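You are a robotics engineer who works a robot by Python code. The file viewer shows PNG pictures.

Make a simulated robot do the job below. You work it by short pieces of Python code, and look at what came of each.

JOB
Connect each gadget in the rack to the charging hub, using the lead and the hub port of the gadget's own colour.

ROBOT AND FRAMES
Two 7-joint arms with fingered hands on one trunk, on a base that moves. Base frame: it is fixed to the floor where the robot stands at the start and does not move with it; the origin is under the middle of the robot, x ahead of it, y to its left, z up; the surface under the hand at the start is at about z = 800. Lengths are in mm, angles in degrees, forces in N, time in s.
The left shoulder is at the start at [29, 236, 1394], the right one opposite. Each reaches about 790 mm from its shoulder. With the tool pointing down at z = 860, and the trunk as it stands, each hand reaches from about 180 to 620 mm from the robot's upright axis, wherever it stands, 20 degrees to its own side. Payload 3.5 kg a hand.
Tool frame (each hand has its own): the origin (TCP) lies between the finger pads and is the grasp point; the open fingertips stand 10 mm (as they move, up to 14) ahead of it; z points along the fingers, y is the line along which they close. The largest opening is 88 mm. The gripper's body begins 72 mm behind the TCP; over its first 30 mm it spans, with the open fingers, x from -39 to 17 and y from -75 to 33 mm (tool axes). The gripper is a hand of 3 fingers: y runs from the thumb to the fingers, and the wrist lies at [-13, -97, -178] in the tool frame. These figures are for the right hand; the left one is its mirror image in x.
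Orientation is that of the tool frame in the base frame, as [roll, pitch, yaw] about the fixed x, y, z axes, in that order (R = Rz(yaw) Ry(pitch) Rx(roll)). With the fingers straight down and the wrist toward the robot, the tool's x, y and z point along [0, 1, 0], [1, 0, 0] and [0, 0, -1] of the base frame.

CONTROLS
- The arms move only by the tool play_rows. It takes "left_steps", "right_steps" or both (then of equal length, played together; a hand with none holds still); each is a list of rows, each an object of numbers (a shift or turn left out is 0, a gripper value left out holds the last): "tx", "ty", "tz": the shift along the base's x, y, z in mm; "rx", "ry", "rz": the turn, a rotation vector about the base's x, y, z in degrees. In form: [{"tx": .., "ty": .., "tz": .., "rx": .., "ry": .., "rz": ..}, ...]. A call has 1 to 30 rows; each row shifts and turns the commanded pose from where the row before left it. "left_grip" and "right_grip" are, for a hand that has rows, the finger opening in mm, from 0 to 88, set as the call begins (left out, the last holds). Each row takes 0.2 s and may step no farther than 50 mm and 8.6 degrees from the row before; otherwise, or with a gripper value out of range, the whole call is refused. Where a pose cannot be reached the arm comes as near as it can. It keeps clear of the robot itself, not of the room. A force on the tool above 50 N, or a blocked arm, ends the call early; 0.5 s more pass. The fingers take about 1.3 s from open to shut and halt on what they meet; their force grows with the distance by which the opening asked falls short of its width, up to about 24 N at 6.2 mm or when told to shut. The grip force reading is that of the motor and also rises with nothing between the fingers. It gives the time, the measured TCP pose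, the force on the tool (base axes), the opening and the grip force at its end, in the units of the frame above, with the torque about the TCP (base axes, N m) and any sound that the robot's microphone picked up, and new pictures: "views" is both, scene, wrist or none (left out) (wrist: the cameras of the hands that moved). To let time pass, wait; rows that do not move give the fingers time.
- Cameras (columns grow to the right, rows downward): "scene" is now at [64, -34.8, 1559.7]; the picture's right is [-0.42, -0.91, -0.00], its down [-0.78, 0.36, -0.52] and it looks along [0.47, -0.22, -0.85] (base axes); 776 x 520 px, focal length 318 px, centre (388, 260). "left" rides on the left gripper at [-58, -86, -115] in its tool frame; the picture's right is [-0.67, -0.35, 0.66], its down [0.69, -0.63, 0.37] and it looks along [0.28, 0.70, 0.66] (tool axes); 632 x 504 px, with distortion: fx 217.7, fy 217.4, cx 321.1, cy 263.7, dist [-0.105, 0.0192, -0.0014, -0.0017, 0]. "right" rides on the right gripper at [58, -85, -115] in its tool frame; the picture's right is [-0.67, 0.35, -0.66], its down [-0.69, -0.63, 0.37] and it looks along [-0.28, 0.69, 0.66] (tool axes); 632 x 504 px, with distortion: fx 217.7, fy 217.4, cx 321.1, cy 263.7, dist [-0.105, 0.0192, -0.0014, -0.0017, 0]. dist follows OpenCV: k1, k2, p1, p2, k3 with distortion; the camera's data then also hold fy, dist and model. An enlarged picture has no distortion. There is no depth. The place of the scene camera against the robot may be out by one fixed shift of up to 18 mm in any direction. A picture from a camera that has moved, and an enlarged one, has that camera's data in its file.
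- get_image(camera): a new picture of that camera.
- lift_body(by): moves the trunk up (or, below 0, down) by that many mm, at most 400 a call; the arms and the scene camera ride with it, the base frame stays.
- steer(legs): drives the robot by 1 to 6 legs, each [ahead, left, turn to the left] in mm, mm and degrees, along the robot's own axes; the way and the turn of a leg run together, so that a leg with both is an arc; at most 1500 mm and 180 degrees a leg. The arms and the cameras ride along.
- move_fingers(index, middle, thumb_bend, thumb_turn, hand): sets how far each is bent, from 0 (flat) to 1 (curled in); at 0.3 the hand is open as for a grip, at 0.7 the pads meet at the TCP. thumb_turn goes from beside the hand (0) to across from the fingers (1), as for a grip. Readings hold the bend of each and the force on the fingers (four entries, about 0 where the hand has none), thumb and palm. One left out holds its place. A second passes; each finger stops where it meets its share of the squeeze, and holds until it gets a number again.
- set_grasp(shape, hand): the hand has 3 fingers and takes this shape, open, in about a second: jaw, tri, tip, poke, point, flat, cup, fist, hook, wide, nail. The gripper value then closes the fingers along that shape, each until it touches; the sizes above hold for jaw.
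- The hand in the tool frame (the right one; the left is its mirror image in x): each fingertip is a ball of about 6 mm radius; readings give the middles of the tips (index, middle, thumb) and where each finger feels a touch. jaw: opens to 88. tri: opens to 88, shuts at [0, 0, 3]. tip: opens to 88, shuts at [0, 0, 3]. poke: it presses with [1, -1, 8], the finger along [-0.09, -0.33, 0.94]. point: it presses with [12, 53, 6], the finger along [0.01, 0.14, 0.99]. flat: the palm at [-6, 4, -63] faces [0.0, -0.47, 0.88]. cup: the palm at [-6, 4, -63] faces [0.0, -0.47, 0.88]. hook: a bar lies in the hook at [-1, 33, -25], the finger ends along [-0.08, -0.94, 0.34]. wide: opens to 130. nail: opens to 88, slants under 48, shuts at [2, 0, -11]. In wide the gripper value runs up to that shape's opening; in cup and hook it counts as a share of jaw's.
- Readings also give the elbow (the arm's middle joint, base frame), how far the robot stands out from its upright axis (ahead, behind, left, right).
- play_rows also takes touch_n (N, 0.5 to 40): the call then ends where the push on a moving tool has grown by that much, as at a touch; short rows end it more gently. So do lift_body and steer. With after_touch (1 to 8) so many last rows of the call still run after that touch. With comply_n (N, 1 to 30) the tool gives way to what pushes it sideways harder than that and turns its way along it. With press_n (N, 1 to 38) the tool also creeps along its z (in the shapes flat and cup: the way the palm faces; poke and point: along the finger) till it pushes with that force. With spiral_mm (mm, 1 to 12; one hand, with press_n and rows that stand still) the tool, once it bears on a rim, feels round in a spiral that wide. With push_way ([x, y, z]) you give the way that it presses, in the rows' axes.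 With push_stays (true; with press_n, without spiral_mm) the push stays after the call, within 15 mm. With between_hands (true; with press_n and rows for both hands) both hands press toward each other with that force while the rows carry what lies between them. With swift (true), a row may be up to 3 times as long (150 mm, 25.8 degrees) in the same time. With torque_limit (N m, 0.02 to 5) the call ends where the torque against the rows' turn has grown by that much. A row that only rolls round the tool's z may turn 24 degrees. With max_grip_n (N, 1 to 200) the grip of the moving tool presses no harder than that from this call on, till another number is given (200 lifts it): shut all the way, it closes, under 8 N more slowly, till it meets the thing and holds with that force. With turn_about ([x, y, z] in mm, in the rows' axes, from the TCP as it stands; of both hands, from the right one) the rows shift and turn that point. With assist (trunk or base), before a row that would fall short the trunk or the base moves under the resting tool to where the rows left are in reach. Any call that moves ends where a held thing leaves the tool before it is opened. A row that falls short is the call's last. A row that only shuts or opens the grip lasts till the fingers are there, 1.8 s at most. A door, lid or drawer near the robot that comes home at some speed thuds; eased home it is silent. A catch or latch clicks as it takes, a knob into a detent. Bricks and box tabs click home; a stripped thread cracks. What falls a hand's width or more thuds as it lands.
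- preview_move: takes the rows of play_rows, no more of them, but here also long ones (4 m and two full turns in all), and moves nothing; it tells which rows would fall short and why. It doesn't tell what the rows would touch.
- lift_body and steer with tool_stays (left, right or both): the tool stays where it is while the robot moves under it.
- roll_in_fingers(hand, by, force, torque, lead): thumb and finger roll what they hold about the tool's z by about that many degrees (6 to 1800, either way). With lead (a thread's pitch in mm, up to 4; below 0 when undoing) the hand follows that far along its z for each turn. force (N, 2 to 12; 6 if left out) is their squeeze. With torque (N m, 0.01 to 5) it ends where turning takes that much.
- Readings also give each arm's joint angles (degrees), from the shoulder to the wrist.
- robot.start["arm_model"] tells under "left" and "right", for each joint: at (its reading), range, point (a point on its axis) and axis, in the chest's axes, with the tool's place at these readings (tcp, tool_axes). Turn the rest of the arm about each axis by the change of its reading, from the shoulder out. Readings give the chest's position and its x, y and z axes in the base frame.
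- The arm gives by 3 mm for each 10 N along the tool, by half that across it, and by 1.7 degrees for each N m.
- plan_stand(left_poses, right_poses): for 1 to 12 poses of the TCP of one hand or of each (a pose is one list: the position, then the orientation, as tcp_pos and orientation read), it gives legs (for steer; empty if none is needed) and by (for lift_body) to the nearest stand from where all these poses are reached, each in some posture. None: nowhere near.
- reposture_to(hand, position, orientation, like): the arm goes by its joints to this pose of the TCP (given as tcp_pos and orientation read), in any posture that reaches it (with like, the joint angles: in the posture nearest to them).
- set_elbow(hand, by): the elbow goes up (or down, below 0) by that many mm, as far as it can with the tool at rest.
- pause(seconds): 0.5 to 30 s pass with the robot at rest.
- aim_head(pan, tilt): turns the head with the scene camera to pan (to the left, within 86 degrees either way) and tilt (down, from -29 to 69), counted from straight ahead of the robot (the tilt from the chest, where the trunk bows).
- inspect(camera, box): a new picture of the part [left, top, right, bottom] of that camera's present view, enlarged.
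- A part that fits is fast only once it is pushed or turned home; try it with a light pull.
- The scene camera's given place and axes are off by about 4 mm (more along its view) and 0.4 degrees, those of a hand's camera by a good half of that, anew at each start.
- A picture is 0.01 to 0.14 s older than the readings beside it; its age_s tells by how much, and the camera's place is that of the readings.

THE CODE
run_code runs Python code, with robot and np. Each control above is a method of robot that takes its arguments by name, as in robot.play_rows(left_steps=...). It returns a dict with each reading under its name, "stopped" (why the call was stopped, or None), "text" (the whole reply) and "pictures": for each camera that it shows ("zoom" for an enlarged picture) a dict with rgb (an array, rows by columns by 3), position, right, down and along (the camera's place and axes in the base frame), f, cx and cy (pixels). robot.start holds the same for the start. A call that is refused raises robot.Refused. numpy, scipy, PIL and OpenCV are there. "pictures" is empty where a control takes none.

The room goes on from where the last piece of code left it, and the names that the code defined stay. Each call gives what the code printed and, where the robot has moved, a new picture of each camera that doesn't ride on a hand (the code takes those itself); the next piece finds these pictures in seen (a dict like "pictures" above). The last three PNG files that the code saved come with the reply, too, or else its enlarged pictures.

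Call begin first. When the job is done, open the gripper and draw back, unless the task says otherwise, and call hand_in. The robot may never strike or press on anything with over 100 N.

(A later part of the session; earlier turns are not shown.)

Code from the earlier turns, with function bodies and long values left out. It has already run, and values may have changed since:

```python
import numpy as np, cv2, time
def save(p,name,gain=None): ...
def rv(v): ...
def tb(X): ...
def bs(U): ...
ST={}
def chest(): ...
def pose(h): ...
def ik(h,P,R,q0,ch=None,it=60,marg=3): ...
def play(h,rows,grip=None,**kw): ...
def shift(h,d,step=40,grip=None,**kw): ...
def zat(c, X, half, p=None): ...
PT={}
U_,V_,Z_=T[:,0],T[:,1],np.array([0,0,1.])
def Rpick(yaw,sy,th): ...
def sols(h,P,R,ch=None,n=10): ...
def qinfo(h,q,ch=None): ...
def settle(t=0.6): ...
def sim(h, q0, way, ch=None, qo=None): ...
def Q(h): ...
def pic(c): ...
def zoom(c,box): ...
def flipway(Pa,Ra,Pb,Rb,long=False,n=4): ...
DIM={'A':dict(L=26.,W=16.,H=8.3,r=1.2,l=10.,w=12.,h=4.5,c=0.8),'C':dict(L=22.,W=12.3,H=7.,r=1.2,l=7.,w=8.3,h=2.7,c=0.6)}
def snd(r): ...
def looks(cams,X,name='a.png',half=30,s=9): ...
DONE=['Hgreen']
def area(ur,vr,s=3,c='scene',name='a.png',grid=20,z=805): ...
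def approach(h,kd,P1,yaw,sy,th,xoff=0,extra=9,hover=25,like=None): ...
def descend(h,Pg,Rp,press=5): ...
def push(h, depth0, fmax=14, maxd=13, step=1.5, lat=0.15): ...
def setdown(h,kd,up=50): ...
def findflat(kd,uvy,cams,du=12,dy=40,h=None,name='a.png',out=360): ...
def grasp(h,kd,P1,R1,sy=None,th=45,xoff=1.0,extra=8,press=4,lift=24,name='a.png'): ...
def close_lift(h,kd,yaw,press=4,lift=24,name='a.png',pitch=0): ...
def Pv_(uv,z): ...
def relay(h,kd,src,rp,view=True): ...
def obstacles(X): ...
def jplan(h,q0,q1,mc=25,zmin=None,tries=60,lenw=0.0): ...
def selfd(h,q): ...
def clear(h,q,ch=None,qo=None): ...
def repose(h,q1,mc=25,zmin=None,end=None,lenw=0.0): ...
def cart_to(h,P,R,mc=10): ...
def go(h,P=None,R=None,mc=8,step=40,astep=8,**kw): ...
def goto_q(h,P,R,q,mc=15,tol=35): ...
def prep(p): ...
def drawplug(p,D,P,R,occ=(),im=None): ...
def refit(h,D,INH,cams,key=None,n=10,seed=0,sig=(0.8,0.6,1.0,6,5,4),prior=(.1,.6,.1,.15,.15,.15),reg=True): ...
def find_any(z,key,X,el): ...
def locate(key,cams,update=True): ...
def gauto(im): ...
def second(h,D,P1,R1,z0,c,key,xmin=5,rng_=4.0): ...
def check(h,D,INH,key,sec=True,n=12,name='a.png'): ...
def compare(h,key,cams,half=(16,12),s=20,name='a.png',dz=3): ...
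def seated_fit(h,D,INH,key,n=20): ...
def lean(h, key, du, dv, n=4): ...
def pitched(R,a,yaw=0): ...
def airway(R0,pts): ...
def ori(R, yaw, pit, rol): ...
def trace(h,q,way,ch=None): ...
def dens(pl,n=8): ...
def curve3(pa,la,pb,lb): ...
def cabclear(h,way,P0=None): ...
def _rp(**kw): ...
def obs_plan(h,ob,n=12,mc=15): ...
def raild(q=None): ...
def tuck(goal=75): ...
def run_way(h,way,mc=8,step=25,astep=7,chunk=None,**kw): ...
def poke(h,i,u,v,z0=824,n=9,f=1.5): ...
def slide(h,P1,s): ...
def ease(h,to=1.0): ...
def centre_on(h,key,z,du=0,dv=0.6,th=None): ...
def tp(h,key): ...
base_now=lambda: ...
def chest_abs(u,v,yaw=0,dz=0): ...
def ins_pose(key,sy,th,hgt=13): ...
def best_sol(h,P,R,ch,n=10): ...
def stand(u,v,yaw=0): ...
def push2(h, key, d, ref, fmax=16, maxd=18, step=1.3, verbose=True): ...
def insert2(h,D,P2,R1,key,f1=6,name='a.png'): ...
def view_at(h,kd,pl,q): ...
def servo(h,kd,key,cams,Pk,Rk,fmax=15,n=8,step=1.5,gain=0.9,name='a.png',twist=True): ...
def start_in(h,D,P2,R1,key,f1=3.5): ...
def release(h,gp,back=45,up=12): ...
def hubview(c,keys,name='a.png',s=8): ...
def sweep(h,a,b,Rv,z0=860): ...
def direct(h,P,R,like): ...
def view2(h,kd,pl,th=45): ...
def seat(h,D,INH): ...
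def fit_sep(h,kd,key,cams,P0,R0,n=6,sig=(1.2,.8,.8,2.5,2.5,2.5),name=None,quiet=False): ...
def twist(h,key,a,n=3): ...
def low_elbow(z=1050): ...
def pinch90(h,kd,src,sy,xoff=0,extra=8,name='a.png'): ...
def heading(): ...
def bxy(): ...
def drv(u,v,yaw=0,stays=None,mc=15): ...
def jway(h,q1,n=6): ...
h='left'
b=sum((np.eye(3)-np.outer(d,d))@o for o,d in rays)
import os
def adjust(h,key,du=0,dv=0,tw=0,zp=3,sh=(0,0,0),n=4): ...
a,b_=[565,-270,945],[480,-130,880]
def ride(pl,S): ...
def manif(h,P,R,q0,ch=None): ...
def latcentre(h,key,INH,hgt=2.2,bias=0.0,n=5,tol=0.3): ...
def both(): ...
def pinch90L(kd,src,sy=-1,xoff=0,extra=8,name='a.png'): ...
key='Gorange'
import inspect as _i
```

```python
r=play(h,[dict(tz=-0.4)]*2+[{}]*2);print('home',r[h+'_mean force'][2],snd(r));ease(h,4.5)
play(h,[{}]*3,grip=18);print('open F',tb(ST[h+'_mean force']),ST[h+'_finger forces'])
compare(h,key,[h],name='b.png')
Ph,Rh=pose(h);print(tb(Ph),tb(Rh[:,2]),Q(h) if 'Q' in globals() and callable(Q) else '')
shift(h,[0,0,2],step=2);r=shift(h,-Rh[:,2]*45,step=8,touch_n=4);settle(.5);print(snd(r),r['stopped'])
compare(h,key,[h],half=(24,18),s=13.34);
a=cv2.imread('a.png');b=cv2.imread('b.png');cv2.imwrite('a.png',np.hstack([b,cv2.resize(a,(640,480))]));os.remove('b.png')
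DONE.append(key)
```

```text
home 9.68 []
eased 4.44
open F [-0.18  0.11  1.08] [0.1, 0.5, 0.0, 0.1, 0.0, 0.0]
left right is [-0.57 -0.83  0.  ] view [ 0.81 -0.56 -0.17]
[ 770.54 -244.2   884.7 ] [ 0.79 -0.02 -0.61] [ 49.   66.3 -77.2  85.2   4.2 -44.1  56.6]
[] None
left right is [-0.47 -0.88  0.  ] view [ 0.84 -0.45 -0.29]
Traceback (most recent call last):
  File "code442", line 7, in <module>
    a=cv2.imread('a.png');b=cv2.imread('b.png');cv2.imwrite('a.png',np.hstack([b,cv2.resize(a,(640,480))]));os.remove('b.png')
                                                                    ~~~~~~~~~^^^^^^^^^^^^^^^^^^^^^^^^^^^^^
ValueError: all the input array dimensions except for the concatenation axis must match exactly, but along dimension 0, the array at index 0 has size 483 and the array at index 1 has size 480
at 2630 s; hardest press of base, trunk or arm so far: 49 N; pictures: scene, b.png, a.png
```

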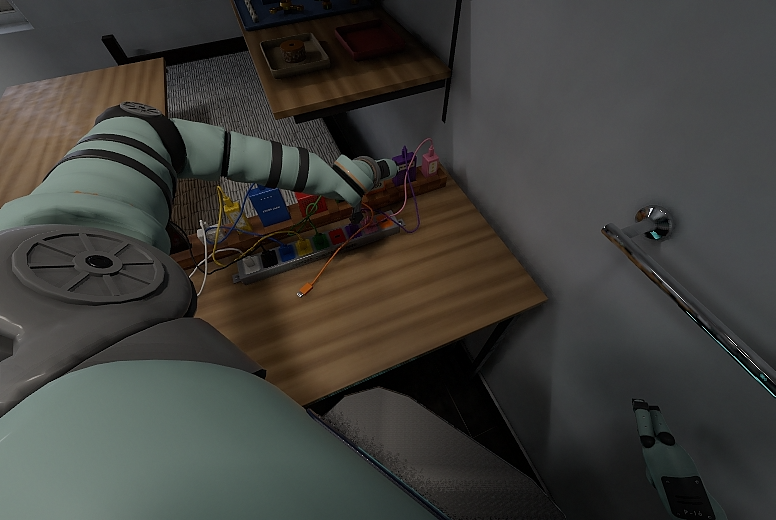

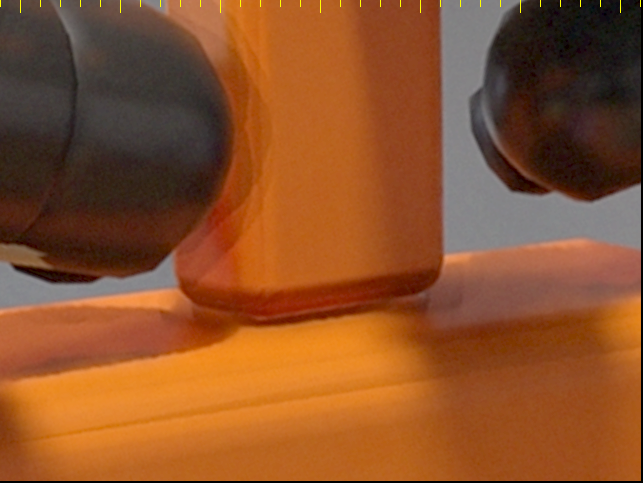

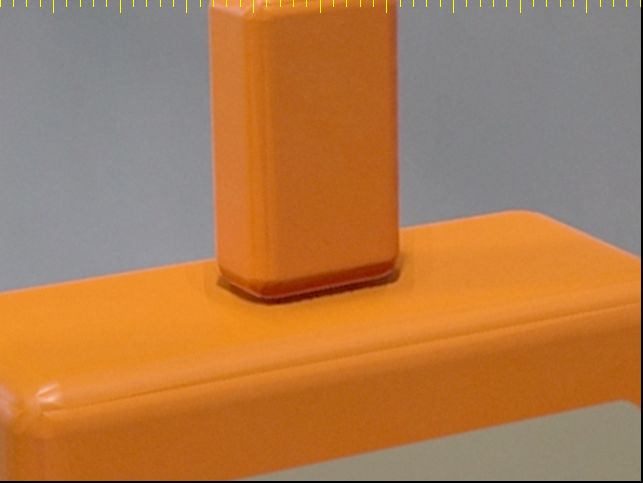

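```python
DONE.append(key) if key not in DONE else None
os.remove('b.png')
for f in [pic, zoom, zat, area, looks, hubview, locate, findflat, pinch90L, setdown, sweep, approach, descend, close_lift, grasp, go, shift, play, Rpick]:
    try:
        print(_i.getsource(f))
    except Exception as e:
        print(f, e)
p=pic('left');save(cv2.resize(gauto(p['rgb']),None,fx=1.8,fy=1.8,interpolation=cv2.INTER_CUBIC),'a.png')
```

```text
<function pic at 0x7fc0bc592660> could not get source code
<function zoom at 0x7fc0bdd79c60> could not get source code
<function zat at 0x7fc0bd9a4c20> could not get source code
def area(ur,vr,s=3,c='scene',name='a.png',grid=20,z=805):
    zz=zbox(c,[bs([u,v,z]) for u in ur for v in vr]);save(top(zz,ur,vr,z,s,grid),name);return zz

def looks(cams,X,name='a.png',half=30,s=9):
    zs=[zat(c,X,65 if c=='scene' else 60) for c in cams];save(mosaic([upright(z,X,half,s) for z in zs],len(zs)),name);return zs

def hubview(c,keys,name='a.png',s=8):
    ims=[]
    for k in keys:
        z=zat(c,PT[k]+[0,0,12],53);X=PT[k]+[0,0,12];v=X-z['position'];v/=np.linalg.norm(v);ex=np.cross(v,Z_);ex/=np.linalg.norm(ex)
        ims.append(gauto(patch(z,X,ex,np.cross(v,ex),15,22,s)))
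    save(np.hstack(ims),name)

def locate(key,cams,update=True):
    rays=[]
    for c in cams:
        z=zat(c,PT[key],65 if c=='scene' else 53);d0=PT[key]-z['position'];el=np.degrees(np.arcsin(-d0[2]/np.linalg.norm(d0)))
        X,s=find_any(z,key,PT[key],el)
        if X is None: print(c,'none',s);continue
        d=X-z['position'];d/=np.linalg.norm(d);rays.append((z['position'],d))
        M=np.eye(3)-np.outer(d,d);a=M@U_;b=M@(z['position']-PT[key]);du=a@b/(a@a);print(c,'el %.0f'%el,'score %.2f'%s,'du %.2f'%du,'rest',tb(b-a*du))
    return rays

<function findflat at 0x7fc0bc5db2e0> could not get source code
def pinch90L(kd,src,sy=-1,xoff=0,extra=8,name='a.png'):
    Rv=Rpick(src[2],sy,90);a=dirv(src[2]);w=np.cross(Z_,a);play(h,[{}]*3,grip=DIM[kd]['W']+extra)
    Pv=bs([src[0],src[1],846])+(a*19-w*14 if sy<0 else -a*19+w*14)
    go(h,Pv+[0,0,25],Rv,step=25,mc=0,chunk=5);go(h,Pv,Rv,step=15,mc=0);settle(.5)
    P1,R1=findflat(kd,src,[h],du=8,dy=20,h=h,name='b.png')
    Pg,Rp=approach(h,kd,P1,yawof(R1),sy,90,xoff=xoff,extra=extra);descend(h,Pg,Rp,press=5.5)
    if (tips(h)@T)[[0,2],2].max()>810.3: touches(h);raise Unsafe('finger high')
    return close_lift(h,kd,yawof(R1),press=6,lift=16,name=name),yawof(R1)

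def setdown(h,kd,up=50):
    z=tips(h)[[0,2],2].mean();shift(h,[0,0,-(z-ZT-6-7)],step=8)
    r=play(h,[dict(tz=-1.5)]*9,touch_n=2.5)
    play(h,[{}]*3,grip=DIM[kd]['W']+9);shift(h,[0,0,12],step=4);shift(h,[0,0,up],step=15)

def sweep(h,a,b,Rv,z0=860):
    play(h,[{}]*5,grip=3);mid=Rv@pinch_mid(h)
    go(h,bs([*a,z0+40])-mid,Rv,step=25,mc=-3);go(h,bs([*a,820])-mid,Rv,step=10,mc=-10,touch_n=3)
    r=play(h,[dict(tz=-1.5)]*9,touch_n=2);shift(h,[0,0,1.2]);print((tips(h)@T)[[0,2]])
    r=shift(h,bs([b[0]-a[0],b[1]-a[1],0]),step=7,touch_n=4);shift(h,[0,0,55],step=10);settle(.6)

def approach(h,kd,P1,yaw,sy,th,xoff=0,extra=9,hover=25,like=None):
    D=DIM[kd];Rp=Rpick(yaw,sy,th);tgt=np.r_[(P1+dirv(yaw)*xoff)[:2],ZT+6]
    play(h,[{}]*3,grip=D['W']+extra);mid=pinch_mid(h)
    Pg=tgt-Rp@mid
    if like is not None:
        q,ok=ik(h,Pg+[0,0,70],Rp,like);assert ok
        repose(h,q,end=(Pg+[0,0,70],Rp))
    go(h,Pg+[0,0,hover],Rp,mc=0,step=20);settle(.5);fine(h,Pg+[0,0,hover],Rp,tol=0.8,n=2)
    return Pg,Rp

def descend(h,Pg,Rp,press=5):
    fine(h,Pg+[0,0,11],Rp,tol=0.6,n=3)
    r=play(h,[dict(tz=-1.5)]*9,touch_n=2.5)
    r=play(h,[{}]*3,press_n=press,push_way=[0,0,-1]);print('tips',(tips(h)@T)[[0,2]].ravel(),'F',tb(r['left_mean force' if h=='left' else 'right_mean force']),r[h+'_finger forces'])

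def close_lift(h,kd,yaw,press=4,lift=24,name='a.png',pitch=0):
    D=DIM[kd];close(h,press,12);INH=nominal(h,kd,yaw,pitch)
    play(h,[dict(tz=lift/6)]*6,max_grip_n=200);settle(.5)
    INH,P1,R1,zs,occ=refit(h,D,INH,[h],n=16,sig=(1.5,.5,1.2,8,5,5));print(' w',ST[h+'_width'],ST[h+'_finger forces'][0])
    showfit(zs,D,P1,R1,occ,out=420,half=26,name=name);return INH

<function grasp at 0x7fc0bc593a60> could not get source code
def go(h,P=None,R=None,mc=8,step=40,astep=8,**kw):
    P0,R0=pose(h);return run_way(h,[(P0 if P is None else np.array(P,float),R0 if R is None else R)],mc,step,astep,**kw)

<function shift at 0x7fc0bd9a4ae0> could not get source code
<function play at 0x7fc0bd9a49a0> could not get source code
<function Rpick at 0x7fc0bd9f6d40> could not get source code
at 2630 s; hardest press of base, trunk or arm so far: 49 N; pictures: a.png
```

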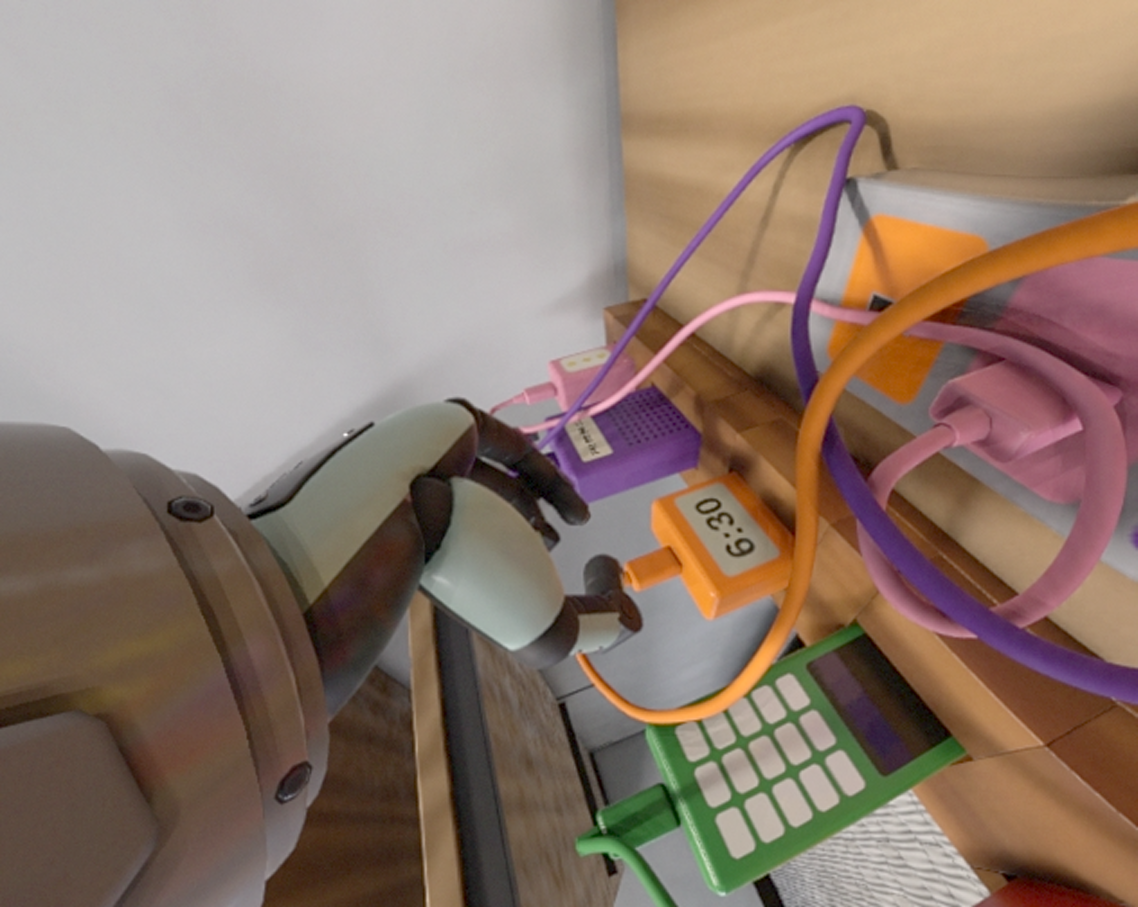

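```python
Ph,Rh=pose(h);r=shift(h,bs([-25,-8,40]),step=8,touch_n=3);print(r['stopped'],snd(r))
r=shift(h,bs([-45,0,50]),step=10,touch_n=3);print(r['stopped'],snd(r));settle(.5)
print(tb(pose(h)[0]),Q(h))
p=pic('left');save(cv2.resize(gauto(p['rgb']),None,fx=1.8,fy=1.8,interpolation=cv2.INTER_CUBIC),'b.png')
zz=area((460,800),(-380,60),s=2.5)
```

```text
None []
None []
[ 666.14 -251.02 1002.7 ] [ 55.9  75.3 -72.4 118.   29.3 -74.3  54.8]
at 2637 s; hardest press of base, trunk or arm so far: 49 N; pictures: scene, b.png, a.png
```

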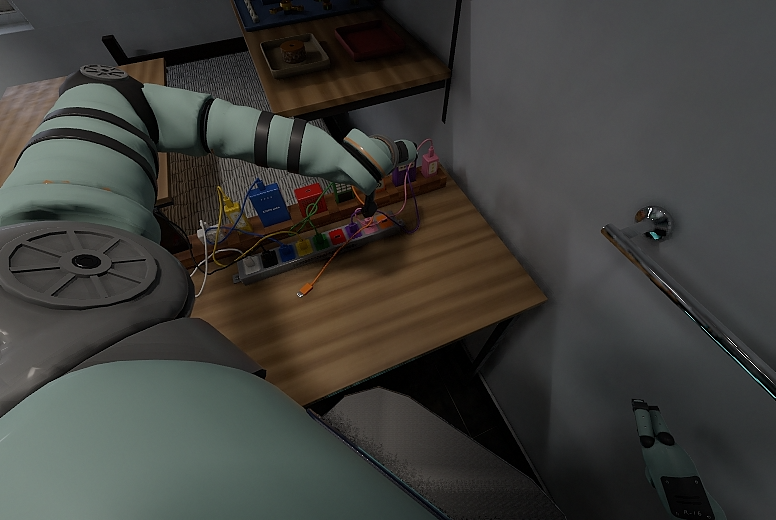

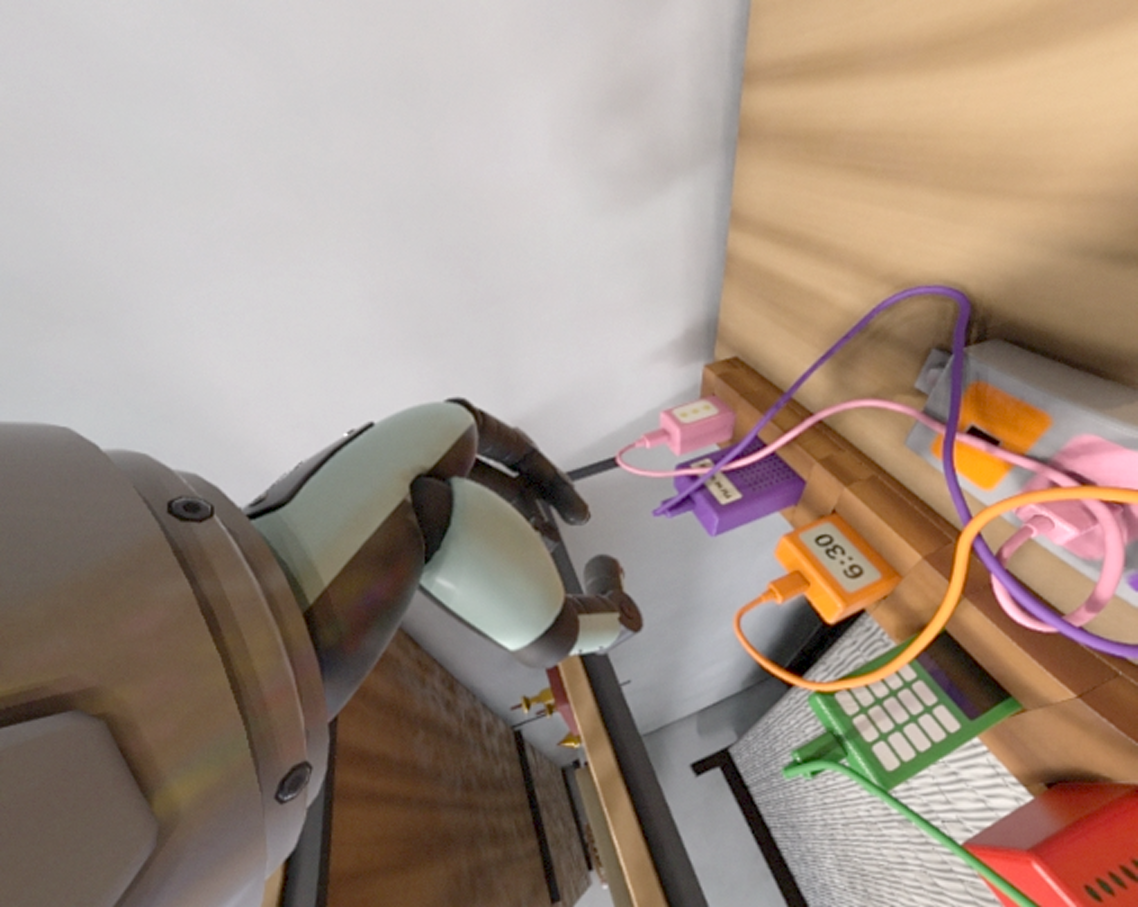

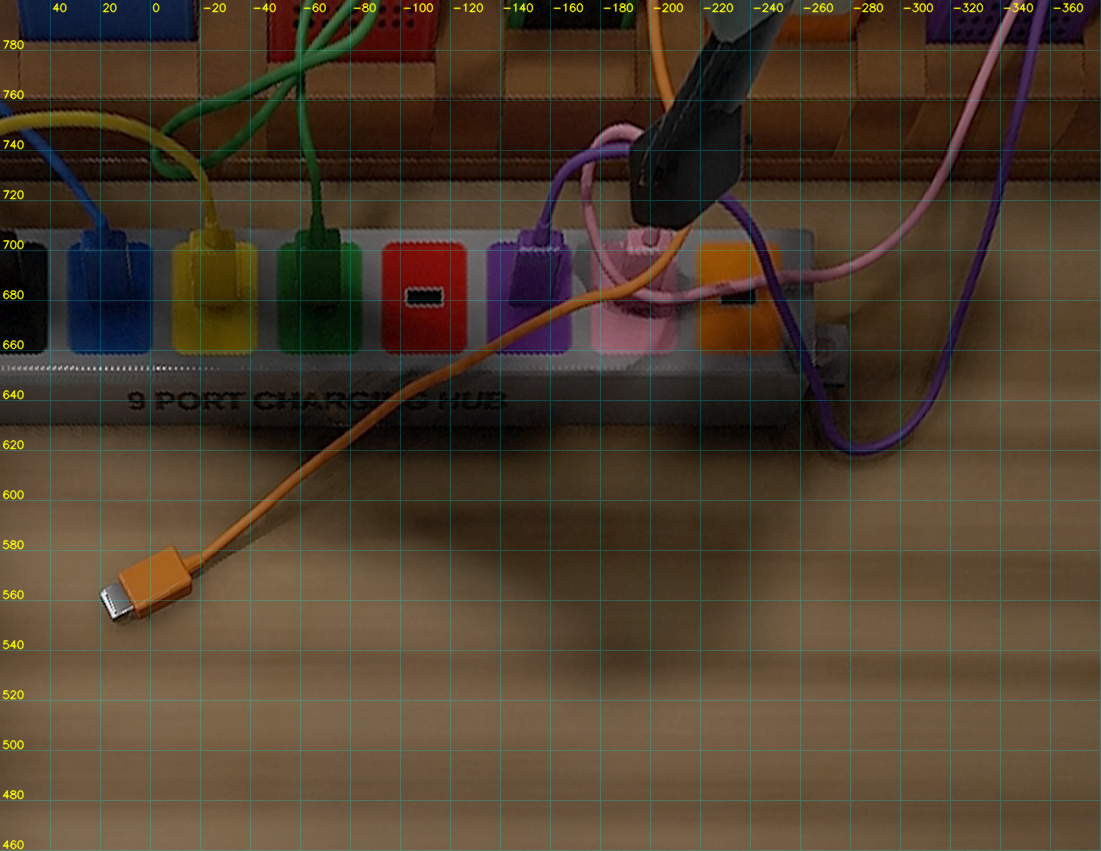

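```python
import types
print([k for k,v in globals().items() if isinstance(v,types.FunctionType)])
zs=looks(['left','scene'],PT['Horange']+[0,0,15],half=55,s=5.5)
for z in zs: print(tb(z['position']))
```

```text
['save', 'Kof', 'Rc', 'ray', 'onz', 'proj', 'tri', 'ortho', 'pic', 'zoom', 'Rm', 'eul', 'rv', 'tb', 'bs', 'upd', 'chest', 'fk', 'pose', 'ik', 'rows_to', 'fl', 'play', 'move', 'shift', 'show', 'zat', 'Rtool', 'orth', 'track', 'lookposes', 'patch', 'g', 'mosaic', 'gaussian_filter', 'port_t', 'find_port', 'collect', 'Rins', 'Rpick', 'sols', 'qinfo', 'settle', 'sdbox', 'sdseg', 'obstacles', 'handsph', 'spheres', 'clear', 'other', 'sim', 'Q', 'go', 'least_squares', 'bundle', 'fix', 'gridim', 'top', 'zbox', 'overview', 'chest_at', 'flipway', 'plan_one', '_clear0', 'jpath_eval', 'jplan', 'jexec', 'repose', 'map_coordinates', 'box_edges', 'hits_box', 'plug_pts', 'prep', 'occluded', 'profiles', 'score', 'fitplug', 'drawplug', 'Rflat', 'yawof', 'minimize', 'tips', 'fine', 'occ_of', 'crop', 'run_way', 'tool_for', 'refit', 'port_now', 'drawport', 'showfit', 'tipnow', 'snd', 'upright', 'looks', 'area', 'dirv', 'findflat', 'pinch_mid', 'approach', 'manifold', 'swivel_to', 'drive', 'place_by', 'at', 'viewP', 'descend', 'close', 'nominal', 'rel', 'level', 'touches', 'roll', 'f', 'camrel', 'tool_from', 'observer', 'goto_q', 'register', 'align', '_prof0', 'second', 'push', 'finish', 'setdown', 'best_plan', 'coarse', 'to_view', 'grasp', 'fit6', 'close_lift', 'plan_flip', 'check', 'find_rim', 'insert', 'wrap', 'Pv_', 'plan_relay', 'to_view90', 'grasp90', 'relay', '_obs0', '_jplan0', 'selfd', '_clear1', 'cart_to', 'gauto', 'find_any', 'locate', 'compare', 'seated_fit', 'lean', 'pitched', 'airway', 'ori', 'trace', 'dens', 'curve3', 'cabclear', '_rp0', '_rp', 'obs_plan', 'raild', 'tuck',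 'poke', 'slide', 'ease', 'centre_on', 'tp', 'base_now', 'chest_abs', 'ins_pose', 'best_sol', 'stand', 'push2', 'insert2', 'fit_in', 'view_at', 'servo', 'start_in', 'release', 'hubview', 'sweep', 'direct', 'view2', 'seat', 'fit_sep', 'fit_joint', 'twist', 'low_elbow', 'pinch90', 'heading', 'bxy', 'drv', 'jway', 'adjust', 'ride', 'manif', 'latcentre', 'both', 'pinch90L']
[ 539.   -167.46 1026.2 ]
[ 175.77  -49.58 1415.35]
at 2637 s; hardest press of base, trunk or arm so far: 49 N; pictures: a.png
```

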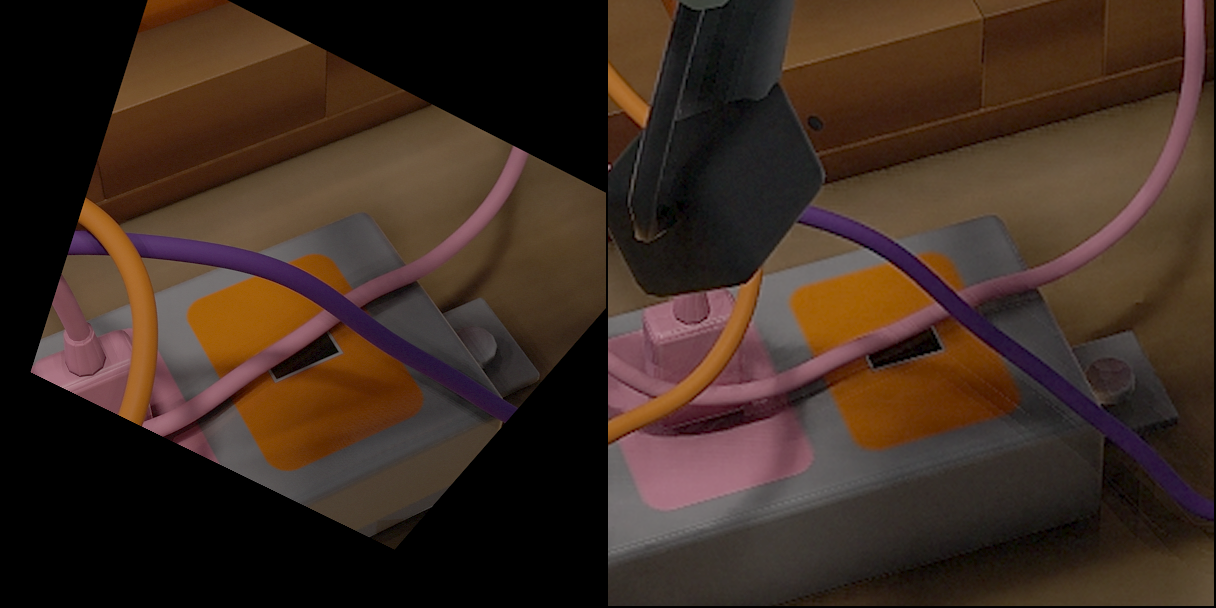

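```python
print(tb(chest()[0]),bxy(),heading())
```

```text
[  81.93    7.51 1238.4 ] [92.68 -1.98] -56.1
at 2637 s; hardest press of base, trunk or arm so far: 49 N; pictures: none, as the robot has not moved
```

```python
src=(567,-2,118)
for sy in (1,-1):
    Rv=Rpick(src[2],sy,90);print('sy',sy,'tool y',tb(Rv[:,1]).round(2))
    for q in sols(h,bs([src[0],src[1],818]),Rv,n=14):
        print(q.round(),clear(h,q),round(qinfo(h,q,None)[0]))
    c=cart_to(h,bs([src[0],src[1],900]),Rv,mc=5)
    for x in c: print('  cart',x[1].round(),x[2],x[3],x[4])
print(Q(h))
print([j['range'] for j in robot.start['arm_model']['left']['joints']] if 'joints' in robot.start['arm_model']['left'] else robot.start['arm_model']['left'].keys())
```

```text
sy 1 tool y [-0.88 -0.47  0.  ]
[  -8.   54.   -3.   95. -121.  101.   51.] (1.8462926682792187, 'cam-forearm') 43
[ 39.  88. -86.  97. -53.  50.  48.] (34.90512880078102, 'thumb-hub') 47
[  -8.   53.   -1.   95.  121. -104.  -65.] (0.36008082373332684, 'cam-forearm') 43
[  -7.   57.   -5.   95. -116.   97.   53.] (4.366201136403475, 'cam-forearm') 48
[  59.   86. -113.   97.  -37.   44.   38.] (34.90884162447635, 'thumb-hub') 34
[  33.   87.  -78.   97.  150.  -52. -103.] (34.93023861962049, 'thumb-hub') 14
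[ 10.  82. -46.  96. 138. -63. -90.] (28.097725516960153, 'cam-forearm') 26
[  9.  82. -45.  96. 138. -63. -89.] (27.72301033558395, 'cam-forearm') 26
[  47.   88.  -97.   97.  158.  -47. -111.] (34.95483861302419, 'thumb-hub') 6
[  4.  79. -37.  96. 135. -68. -85.] (24.423455128604502, 'cam-forearm') 29
[ 60.  -3. 114.  97.  51. 161. -81.] (35.11345166401946, 'thumb-hub') 3
[  60.   -3.  114.   97.   14. -161. -118.] (34.95839230952931, 'thumb-hub') 3
  cart [  60.   99. -102.  108.  157.  -53. -102.] (52.025706224098045, 'thumb-cables') 6.748522185510012 False
  cart [  55.  100.  -96.  108.  156.  -54. -100.] (52.02835707642204, 'thumb-cables') 7.783349740566848 False
sy -1 tool y [ 0.88  0.47 -0.  ]
[  83.   60. -143.  123. -161.   82.  -16.] (39.568182087763546, 'knuckle-hub') 3
[  -6.   49.  -25.  123.   56. -135.  168.] (39.57829793379149, 'knuckle-hub') 4
[  83.   60. -143.  123. -161.   82.  -16.] (39.610591997035364, 'knuckle-hub') 3
[ -12.   -7.   13.  122.  109.  109. -155.] (15.58360910929963, 'elbow-trunk') 16
[ -10.  -12.   17.  122.   -6. -104.   89.] (-7.685711790293965, 'elbow-trunk') 11
[  33.   75.  -79.  124.   69. -114. -166.] (39.57478234674519, 'knuckle-hub') 6
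[  83.   60. -143.  123.   66.  -82. -148.] (39.57057227019457, 'knuckle-hub') 4
[  84.   59. -144.  123. -161.   82.  -15.] (39.60879829950172, 'knuckle-hub') 3
[  23.   73.  -66.  124.   68. -119. -169.] (39.64781733373551, 'knuckle-hub') 3
[  -6.   50.  -25.  123.   57. -135.  169.] (39.61748551286587, 'knuckle-hub') 3
[  83.   60. -143.  123. -161.   82.  -16.] (39.5594914121136, 'knuckle-hub') 3
  cart [  96.   73. -144.  136.   73.  -90. -155.] (54.97859486183674, 'cam-forearm') 3.0 True
  cart [  87.   79. -132.  136.   75.  -98. -157.] (54.23164089891313, 'cam-forearm') 7.795233528780244 True
[ 55.9  75.3 -72.4 118.   29.3 -74.3  54.8]
dict_keys(['at', 'range', 'point', 'axis', 'slides', 'tcp', 'tool_axes'])
at 2637 s; hardest press of base, trunk or arm so far: 49 N; pictures: none, as the robot has not moved
```

```python
q0=np.array([39,88,-86,97,-53,50,48.]);Rv=Rpick(118,1,90);P0=bs([567,-2,818]);q0,ok=ik(h,P0,Rv,q0)
way=[(P0+[0,0,25],Rv)]+[(bs([567+(525-567)*s,-2+(-85+2)*s,843]),Rpick(118+97*s,1,90)) for s in (.25,.5,.75,1)]+[(bs([525,-85,818]),Rpick(215,1,90))]
q=trace(h,q0,way)
print('slant');q=trace(h,q,[(bs([525,-85,860]),Rpick(215,1,75)),(bs([525,-85,815]),Rpick(215,1,57))])
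Pt,Rt=ins_pose('Horange',1,57,hgt=24);print(tb(Pt))
w=[(bs([525,-85,870]),Rpick(215,1,57))]+flipway(bs([525,-85,870]),Rpick(215,1,57),bs([590,-215,915]),Rt)+[(Pt+[0,0,50],Rt),(Pt,Rt),(Pt-[0,0,12],Rt)]
print('flip');q=trace(h,q,w)
```

```text
[567.  -2. 843.] True (51, 'thumb-plugHblue') 43 [ 41.  92. -86. 101. -53.  51.  49.]
[556. -23. 843.] True (56, 'thumb-plugHblue') 35 [ 37.  94. -85. 109. -41.  29.  70.]
[546. -43. 843.] True (71, 'thumb-hub') 26 [ 44.  95. -96. 118. -35.   1.  97.]
[535. -64. 843.] True (78, 'thumb-table') 18 [  55.   91. -110.  126.  -11.  -30.  109.]
[525. -85. 843.] True (78, 'thumb-table') 13 [  53.   83. -106.  131.   11.  -61.  127.]
[525. -85. 818.] True (53, 'thumb-table') 17 [  50.   80. -106.  127.    8.  -61.  129.]
slant
[525. -85. 860.] True (74, 'thumb-table') 15 [  50.   91. -103.  129.   -6.  -37.  135.]
[525. -85. 815.] True (41, 'thumb-table') 3 [  9.  82. -61. 111. -57.  -9. 169.]
[ 665.94 -227.98  849.06]
flip
[525. -85. 870.] True (63, 'knuckle-hub') 4 [ 15.  93. -65. 121. -49. -11. 168.]
[ 541. -117.  881.] True (81, 'knuckle-plugHgreen') 3 [  9.  82. -60. 130. -10. -61. 169.]
[ 557. -150.  892.] True (87, 'knuckle-plugHgreen') 3 [  -2.   45.  -37.  127.    0. -102.  169.]
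[ 574. -183.  904.] True (19, 'fore-trunk') 3 [   2.    1.  -17.  108.  -28. -112.  169.]
[ 590. -215.  915.] False (-20, 'elbow-trunk') 0 [  11.  -20.    2.   97.  -50. -104.  169.]
at 2637 s; hardest press of base, trunk or arm so far: 49 N; pictures: none, as the robot has not moved
```

```python
print(tb(Rt.T).round(2) if False else [tb(Rt[:,i]).round(2) for i in range(3)],[tb(pose(h)[1][:,i]).round(2) for i in range(3)])
print(robot.start['arm_model']['left']['range'])
for uvy in [(525,-85,215),(520,-85,240),(520,-85,270),(520,-85,190)]:
    print(uvy)
    Rp=Rpick(uvy[2],1,57);Pp=bs([uvy[0],uvy[1],807])+Rp[:,2]*-3
    for q in sols(h,Pp,Rp,n=8):
        w=[(Pp+[0,0,60],Rp)]+flipway(Pp+[0,0,60],Rp,bs([590,-215,915]),Rt)+[(Pt+[0,0,50],Rt),(Pt,Rt),(Pt-[0,0,12],Rt)]
        s=sim(h,q,w);print('  ',q.round(),clear(h,q),round(qinfo(h,q,None)[0]),'->',s[1],s[0].round(),s[2],round(s[3]))
```

```text
[array([-0.54,  0.  , -0.84]), array([-0.,  1.,  0.]), array([ 0.84,  0.  , -0.54])] [array([0.61, 0.03, 0.79]), array([ 0.01, -1.  ,  0.03]), array([ 0.79, -0.02, -0.61])]
[[-66.0, 170.0], [-23.0, 147.0], [-147.0, 147.0], [2.0, 144.0], [-164.0, 164.0], [-164.0, 164.0], [-172.0, 172.0]]
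(525, -85, 215)
   [  -3.   77.  -45.  109. -161.    4.  -99.] (35.71089659131894, 'thumb-table') 3 -> False [ -24.    6.   15.  126. -161.   55. -169.] (60.00168594879473, 'knuckle-hub') 0
   [ -16.   64.  -22.  109. -110.   20. -169.] (35.679252895663126, 'thumb-table') 3 -> False [ -24.    6.   15.  126. -161.   55. -169.] (59.97505992106318, 'knuckle-hub') 0
   [  45.   83. -108.  110.  -69.  -29. -160.] (35.649082592616764, 'thumb-table') 12 -> True [  41.    7.  -17.   43.   11. -134. -128.] (16.48066432526187, 'knuckle-hub') 3
   [ 51. -18. 115. 110. 124. 145.  43.] (-41.78218757023307, 'cam-forearm') 5 -> False [ 77. -20. 144. 128. 149. 122.  68.] (-52.08015502003141, 'cam-forearm') 0
   [ -4.  76. -44. 109.  34.  -4.  70.] (35.68359770344807, 'thumb-table') 35 -> False [  11.  -20.    2.   97.  -50. -104.  169.] (-59.61437306882263, 'elbow-trunk') 0
   [ -0.  78. -49. 109. 160.   3. -59.] (35.74999231635843, 'thumb-table') 4 -> True [ 41.   7. -18.  43.  92. 135. -48.] (16.490066405977082, 'knuckle-hub') 3
   [-16.  11.  23. 109.  82. -83.   9.] (26.47506337970121, 'cam-forearm') 34 -> False [  11.  -20.    2.   97.  -50. -104.  169.] (-59.614360684217814, 'elbow-trunk') 0
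   [-13.   6.  27. 109.  82. -90.   8.] (21.66854569349219, 'cam-forearm') 29 -> False [  11.  -20.    2.   97.  -50. -104.  169.] (-59.614361020557055, 'elbow-trunk') 0
(520, -85, 240)
   [  3.  78. -59. 120. 139.  41. -43.] (35.6427000624393, 'thumb-table') 24 -> True [ 43.  11. -30.  43. 102. 140. -47.] (16.49133640178956, 'knuckle-hub') 3
   [  45.   80. -112.  120.  -26.  -57. -169.] (35.64517393982328, 'thumb-table') 3 -> True [  41.    7.  -17.   43.   11. -134. -128.] (16.480740159010885, 'knuckle-hub') 3
   [-13. -18.  38. 119.  60. -83.  10.] (-33.58917537580825, 'elbow-trunk') 5 -> False [  13.  -20.    3.   97.  -48. -106.  169.] (-60.1104088411727, 'elbow-trunk') 0
   [ -8.  73. -45. 119. 148.  36. -55.] (35.65146678777171, 'thumb-table') 16 -> True [ 42.  11. -29.  43. 101. 139. -47.] (16.49130824839976, 'knuckle-hub') 5
   [  44.   80. -112.  120.  -26.  -57. -169.] (35.62420537752382, 'thumb-table') 3 -> True [  41.    7.  -17.   43.   11. -134. -128.] (16.48074015901117, 'knuckle-hub') 3
   [ -5.  75. -49. 119. 145.  38. -50.] (35.64825099823156, 'thumb-table') 19 -> True [ 43.  11. -30.  43. 102. 140. -47.] (16.491336363980416, 'knuckle-hub') 3
   [ -9.  72. -43. 119. 150.  36. -57.] (35.67238451287119, 'thumb-table') 14 -> True [ 42.  10. -26.  43.  98. 138. -47.] (16.49115842316038, 'knuckle-hub') 7
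   [-12.  70. -38. 119.  -9. -35. 135.] (35.64781043606217, 'thumb-table') 25 -> False [  13.  -20.    3.   97.  -48. -106.  169.] (-51.3270973719724, 'elbow-trunk') 0
(520, -85, 270)
   [-25.  36. -19. 124.  -2. -63. 126.] (35.64558008150095, 'thumb-table') 20 -> False [  12.  -20.    3.   98.  -47. -108.  169.] (-44.02257149350831, 'elbow-trunk') 0
   [-12.  57. -40. 125.  -1. -75. 158.] (35.65114930903974, 'thumb-table') 14 -> False [  12.  -20.    3.   98.  -47. -108.  169.] (-44.028529829804114, 'elbow-trunk') 0
   [-16.  54. -35. 125.  -2. -73. 152.] (35.87046083392511, 'thumb-table') 19 -> False [  12.  -20.    3.   98.  -47. -108.  169.] (-44.028507855577374, 'elbow-trunk') 0
   [-26. -20.  17. 124.  19. -53.  44.] (-54.39332488080234, 'elbow-trunk') 3 -> False [  12.  -20.    3.   98.  -47. -108.  169.] (-60.28208003912562, 'elbow-trunk') 0
   [-28.  25. -12. 124.  -1. -59. 111.] (35.659306592576854, 'thumb-table') 20 -> False [  12.  -20.    3.   98.  -47. -108.  169.] (-59.941895209710395, 'elbow-trunk') 0
   [  4.  68. -62. 125. 134.  83. -50.] (35.65411060185011, 'thumb-table') 19 -> True [ 43.  11. -30.  43. 102. 140. -47.] (16.491336400799838, 'knuckle-hub') 3
   [-28. -14.  12. 124.  16. -52.  53.] (-27.051343298608828, 'elbow-trunk') 9 -> False [  12.  -20.    3.   98.  -47. -108.  169.] (-60.282072849578725, 'elbow-trunk') 0
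(520, -85, 190)
   [ -8.  22.  17.  98. 101. -97.  -1.] (10.141895381296578, 'cam-forearm') 45 -> False [  12.  -20.    3.   96.  -51. -104.  169.] (-59.90850298089936, 'elbow-trunk') 0
   [  48.   81. -106.  100. -142.  -25. -103.] (34.52753156842074, 'wrist7-plugHblue') 22 -> True [  41.    7.  -17.   43.   11. -134. -128.] (16.480678017410234, 'knuckle-hub') 3
   [  38.   82.  -92.  100. -160.  -22.  -90.] (34.597440184835705, 'wrist7-plugHblue') 4 -> False [ -22.    6.   13.  125. -161.   52. -169.] (55.117064915236554, 'flange-plugHyellow') 0
   [-10.  30.  10.  98. 103. -87.  -3.] (17.224606476709965, 'cam-forearm') 46 -> False [  12.  -20.    3.   96.  -51. -104.  169.] (-59.90850282844363, 'elbow-trunk') 0
   [  61.   78. -124.   99. -122.  -31. -116.] (34.543653138271225, 'wrist7-plugHblue') 23 -> True [  41.    7.  -17.   43.   11. -134. -128.] (16.480678017411662, 'knuckle-hub') 3
   [  38.   82.  -91.  100. -161.  -22.  -89.] (34.55358607045139, 'wrist7-plugHblue') 3 -> False [ -22.    6.   13.  125. -161.   52. -169.] (55.08158052118479, 'flange-plugHyellow') 0
   [ 17.  79. -63.  99. 161. -24. -56.] (34.5956868561569, 'wrist7-plugHblue') 3 -> True [ 40.   2.  -5.  43.  82. 129. -47.] (2.6830453560758514, 'elbow-trunk') 3
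   [  61.   78. -123.   99. -122.  -31. -116.] (34.556843723476206, 'wrist7-plugHblue') 24 -> True [  41.    7.  -17.   43.   11. -134. -128.] (16.480678017411456, 'knuckle-hub') 3
at 2637 s; hardest press of base, trunk or arm so far: 49 N; pictures: none, as the robot has not moved
```

```python
Pt,Rt=ins_pose('Horange',-1,57,hgt=24);print([tb(Rt[:,i]).round(2) for i in range(3)])
for uvy in [(525,-85,215),(520,-85,240),(520,-85,190)]:
    print(uvy)
    Rp=Rpick(uvy[2],1,57);Pp=bs([uvy[0],uvy[1],807])+Rp[:,2]*-3
    for q in sols(h,Pp,Rp,n=8):
        w=[(Pp+[0,0,60],Rp)]+flipway(Pp+[0,0,60],Rp,bs([590,-215,915]),Rt)+[(Pt+[0,0,50],Rt),(Pt,Rt),(Pt-[0,0,12],Rt)]
        s=sim(h,q,w);print('  ',q.round(),[round(clear(h,q)[0]),clear(h,q)[1]],round(qinfo(h,q,None)[0]),'->',s[1],s[0].round(),round(s[2][0]),s[2][1],round(s[3]))
q0=np.array([39,88,-86,97,-53,50,48.]);Rv=Rpick(118,1,90);P0=bs([567,-2,818]);q0,ok=ik(h,P0,Rv,q0)
way=[(P0+[0,0,25],Rv)]+[(bs([567+(525-567)*s,-2+(-85+2)*s,843]),Rpick(118+87*s,1,90)) for s in (.25,.5,.75,1)]+[(bs([525,-85,818]),Rpick(205,1,90))]
q=trace(h,q0,way)
```

```text
[array([ 0.54, -0.  ,  0.84]), array([ 0., -1., -0.]), array([ 0.84,  0.  , -0.54])]
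(525, -85, 215)
   [ -14.   67.  -26.  109. -110.   16. -165.] [36, 'thumb-table'] 7 -> False [ -11.   55.  -10.  126. -161.   58. -169.] 60 knuckle-hub 0
   [  1.  79. -50. 109. -26.  -4. 132.] [36, 'thumb-table'] 35 -> True [ 54.  59. -98.  97.   5. -74.  79.] 14 thumb-plugHpink 14
   [ -3.  77. -45. 109.  23.  -4.  81.] [36, 'thumb-table'] 35 -> True [ 32.  56. -66.  97.  -2. -67.  55.] 14 thumb-plugHpink 15
   [  -2.   77.  -45.  109. -161.    3.  -99.] [36, 'thumb-table'] 3 -> False [ -11.   55.  -10.  126. -161.   58. -169.] 60 knuckle-hub 0
   [  0.  78. -49. 109. -19.  -4. 124.] [36, 'thumb-table'] 35 -> True [ 51.  59. -92.  97.   3. -73.  75.] 14 thumb-plugHpink 14
   [ -13.   68.  -27.  109. -110.   15. -163.] [36, 'thumb-table'] 9 -> False [ -11.   55.  -10.  126. -161.   58. -169.] 60 knuckle-hub 0
   [  2.  79. -51. 110. 143.   4. -42.] [36, 'thumb-table'] 21 -> True [  67.   56. -116.   97.  146.   78. -131.] 14 thumb-plugHpink 3
   [ 11.  82. -64. 110. 110.  10.  -7.] [36, 'thumb-table'] 34 -> True [  67.   56. -117.   97.  146.   78. -131.] 14 thumb-plugHpink 3
(520, -85, 240)
   [-27.  37.  -6. 118.  36. -39.  63.] [36, 'thumb-table'] 26 -> True [ 18.  48. -44.  96.  -6. -60.  35.] 14 thumb-plugHpink 13
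   [  45.   80. -112.  120.  -26.  -57. -169.] [36, 'thumb-table'] 3 -> False [  79.   74. -144.  130.  -10.  -77. -169.] 66 thumb-table 0
   [-16.  66. -33. 119. 159.  33. -72.] [36, 'thumb-table'] 5 -> True [  41.   59.  -78.   97.  142.   70. -154.] 14 thumb-plugHpink 3
   [ -6.  74. -48. 119. 146.  37. -52.] [36, 'thumb-table'] 18 -> True [  41.   59.  -78.   97.  142.   70. -154.] 14 thumb-plugHpink 3
   [-22.  57. -22. 118.  10. -32. 103.] [36, 'thumb-table'] 26 -> True [ 30.  56. -63.  97.  -3. -66.  53.] 14 thumb-plugHpink 12
   [ 16.  81. -76. 120. 133.  46. -33.] [36, 'thumb-table'] 24 -> True [  53.   59.  -96.   97.  143.   74. -143.] 14 thumb-plugHpink 11
   [-27.  16.   8. 118.  51. -53.  37.] [36, 'thumb-table'] 26 -> True [ 10.  37. -27.  96.  -8. -53.  16.] 14 thumb-plugHpink 13
(520, -85, 190)
   [  60.   78. -122.   99. -124.  -30. -115.] [35, 'wrist7-plugHblue'] 25 -> False [   8.   72.  -32.  125. -161.   55. -169.] 55 flange-plugHyellow 0
   [ -4.  66. -28.  98. 124. -41. -22.] [35, 'wrist7-plugHblue'] 40 -> True [ 23.  51. -51.  96.  -5. -62.  42.] 14 thumb-plugHpink 17
   [  39.   82.  -93.  100. -159.  -22.  -91.] [35, 'wrist7-plugHblue'] 5 -> False [   8.   72.  -32.  125. -161.   55. -169.] 55 flange-plugHyellow 0
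   [ 36.  82. -89. 100.   5.  22.  83.] [35, 'wrist7-plugHblue'] 44 -> True [  69.   55. -120.   97.   10.  -78.   95.] 14 thumb-plugHpink 16
   [ 14.  78. -59.  99. -38.  25. 117.] [35, 'wrist7-plugHblue'] 45 -> True [  83.   44. -142.   96.   18.  -81.  114.] 14 thumb-plugHpink 3
   [ 11.  -6.  53.  99. 161. 145.  71.] [-35, 'cam-forearm'] 3 -> True [  5.  -0.  11.  95. 161.  39. 110.] -53 elbow-trunk 3
   [  9.  76. -51.  99. -48.  27. 124.] [35, 'wrist7-plugHblue'] 45 -> True [  83.   44. -142.   96.   18.  -81.  114.] 14 thumb-plugHpink 3
   [ -7.  61. -21.  98. 118. -47. -17.] [35, 'wrist7-plugHblue'] 46 -> True [ 19.  48. -45.  96.  -6. -60.  36.] 14 thumb-plugHpink 17
[567.  -2. 843.] True (51, 'thumb-plugHblue') 43 [ 41.  92. -86. 101. -53.  51.  49.]
[556. -23. 843.] True (55, 'thumb-plugHblue') 36 [ 37.  94. -85. 108. -43.  31.  68.]
[546. -43. 843.] True (70, 'thumb-hub') 28 [ 42.  94. -92. 116. -38.   6.  94.]
[535. -64. 843.] True (78, 'thumb-table') 20 [  59.   91. -114.  124.  -18.  -23.  108.]
[525. -85. 843.] True (78, 'thumb-table') 15 [  58.   85. -112.  129.    3.  -50.  121.]
[525. -85. 818.] True (53, 'thumb-table') 19 [  55.   81. -111.  125.   -0.  -50.  124.]
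at 2637 s; hardest press of base, trunk or arm so far: 49 N; pictures: none, as the robot has not moved
```

```python
go(h,bs([600,-200,1000]),None,step=25)
Rv=Rpick(118,1,90);Pv=bs([567,-2,930]);q1,ok=ik(h,Pv,Rv,np.array([41,92,-86,101,-53,51,49.]));print(q1.round(),ok,clear(h,q1))
repose(h,q1,zmin=925,end=(Pv,Rv));print(Q(h),tb(pose(h)[0]))
```

```text
[ 48. 104. -84. 111. -56.  59.  54.] True (31.91625429734124, 'cam-forearm')
path 2 (31.91625429734124, 'cam-forearm') [ 565. -225.  929.] [603.  -2. 998.]
[ 49.2 104.1 -85.8 111.  -54.9  59.4  52.4] [567.95  -2.81 930.3 ]
at 2643 s; hardest press of base, trunk or arm so far: 49 N; pictures: scene
```

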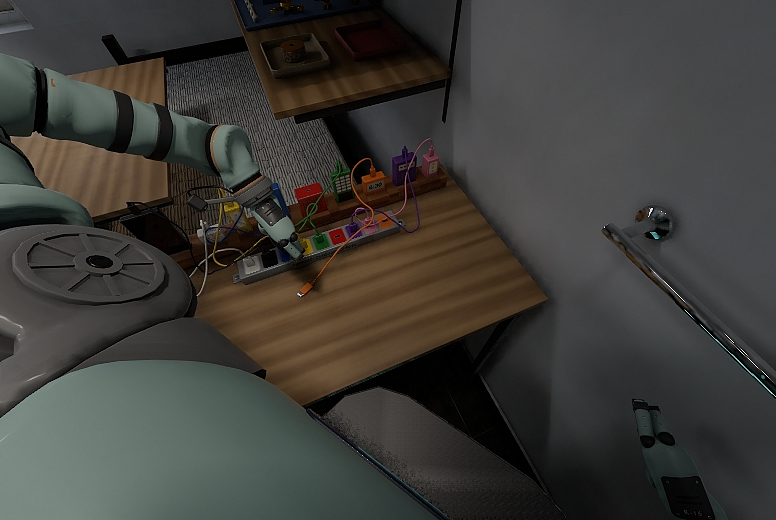

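```python
kd='A';D=DIM[kd];key='Horange'
INH,yw=pinch90L('A',(567,-2,118),sy=1);print(yw,Q(h))
```

```text
found A [564.18  -2.25] 117.2 [0.93 0.93 0.93]
STOP stopped in row 9 (left hand): the force on the tool changed by as much as was asked; the commanded pose now lies on the row's line, as far along as the tool got
tips [547.62 -11.41 807.29 580.16   5.76 806.49] F [ 0.36 -0.22  3.9 ] [3.6, 0.1, 0.0, 0.1, 1.0, 0.1]
closed [553.74  -8.33 805.45 576.29   3.38 806.42] 14.6 [12.8, 0.0, 0.0, 0.0, 10.9, 0.1]
fit [0.95 0.95 0.95] [0.95] moved [-0.29  0.53 -1.65] [-1.9 -3.2 -2.5] tips [[1.5, 11.8, 0.7], [1.6, -13.3, 0.3]] reg []
 w 10.9 19.9
117.20953776322963 [ 36.8  86.9 -84.1  96.5 -53.3  50.1  46.7]
at 2662 s; hardest press of base, trunk or arm so far: 49 N; pictures: scene, b.png, a.png
```

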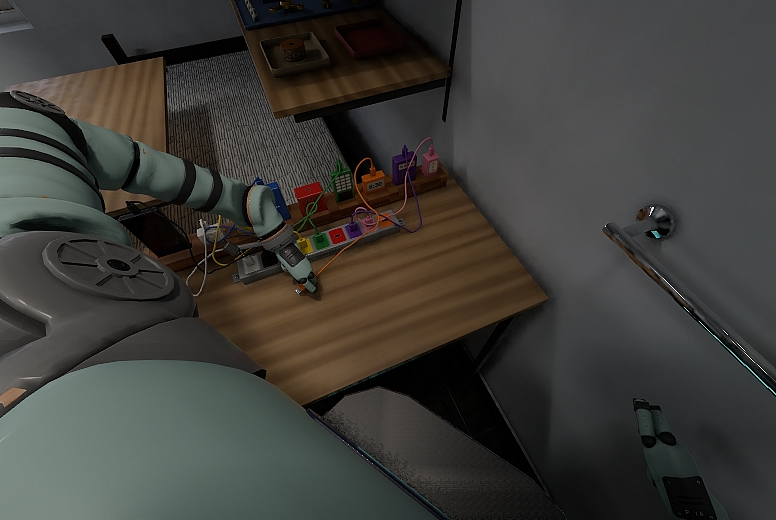

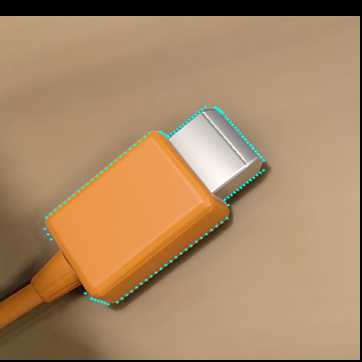

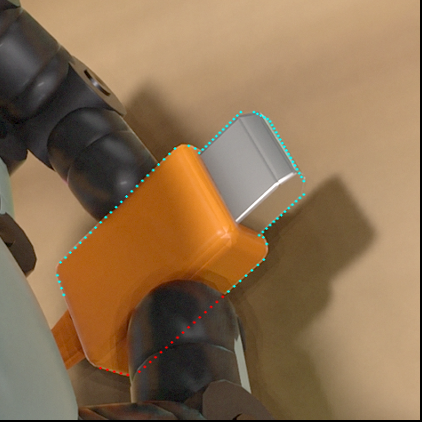

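```python
Ph,Rh=pose(h);t0=tb(Ph)
way=[(Ph+[0,0,12],Rh)]+[(bs([t0[0]+(512-t0[0])*s,t0[1]+(-140-t0[1])*s,t0[2]+12]),rv(Z_*92*s)@Rh) for s in (.25,.5,.75,1)]
trace(h,Q(h),way)
run_way(h,way,step=14,astep=6);settle(.6)
zz=area((440,800),(-340,60),s=2.5);print(ST[h+'_width'],tb(ST[h+'_force']) if h+'_force' in ST else '')
```

```text
[565.  -6. 821.] True (38, 'thumb-hub') 46 [ 38.  88. -84.  98. -54.  51.  48.]
[552. -40. 821.] True (43, 'thumb-hub') 39 [ 36.  89. -84. 105. -46.  29.  72.]
[539. -73. 821.] True (56, 'thumb-table') 30 [  52.   87. -103.  114.  -44.   -1.  106.]
[ 525. -107.  821.] True (56, 'thumb-table') 24 [  67.   79. -122.  120.  -14.  -32.  118.]
[ 512. -140.  821.] True (56, 'thumb-table') 21 [  66.   71. -117.  123.   13.  -60.  131.]
10.5
at 2667 s; hardest press of base, trunk or arm so far: 49 N; pictures: scene, a.png
```

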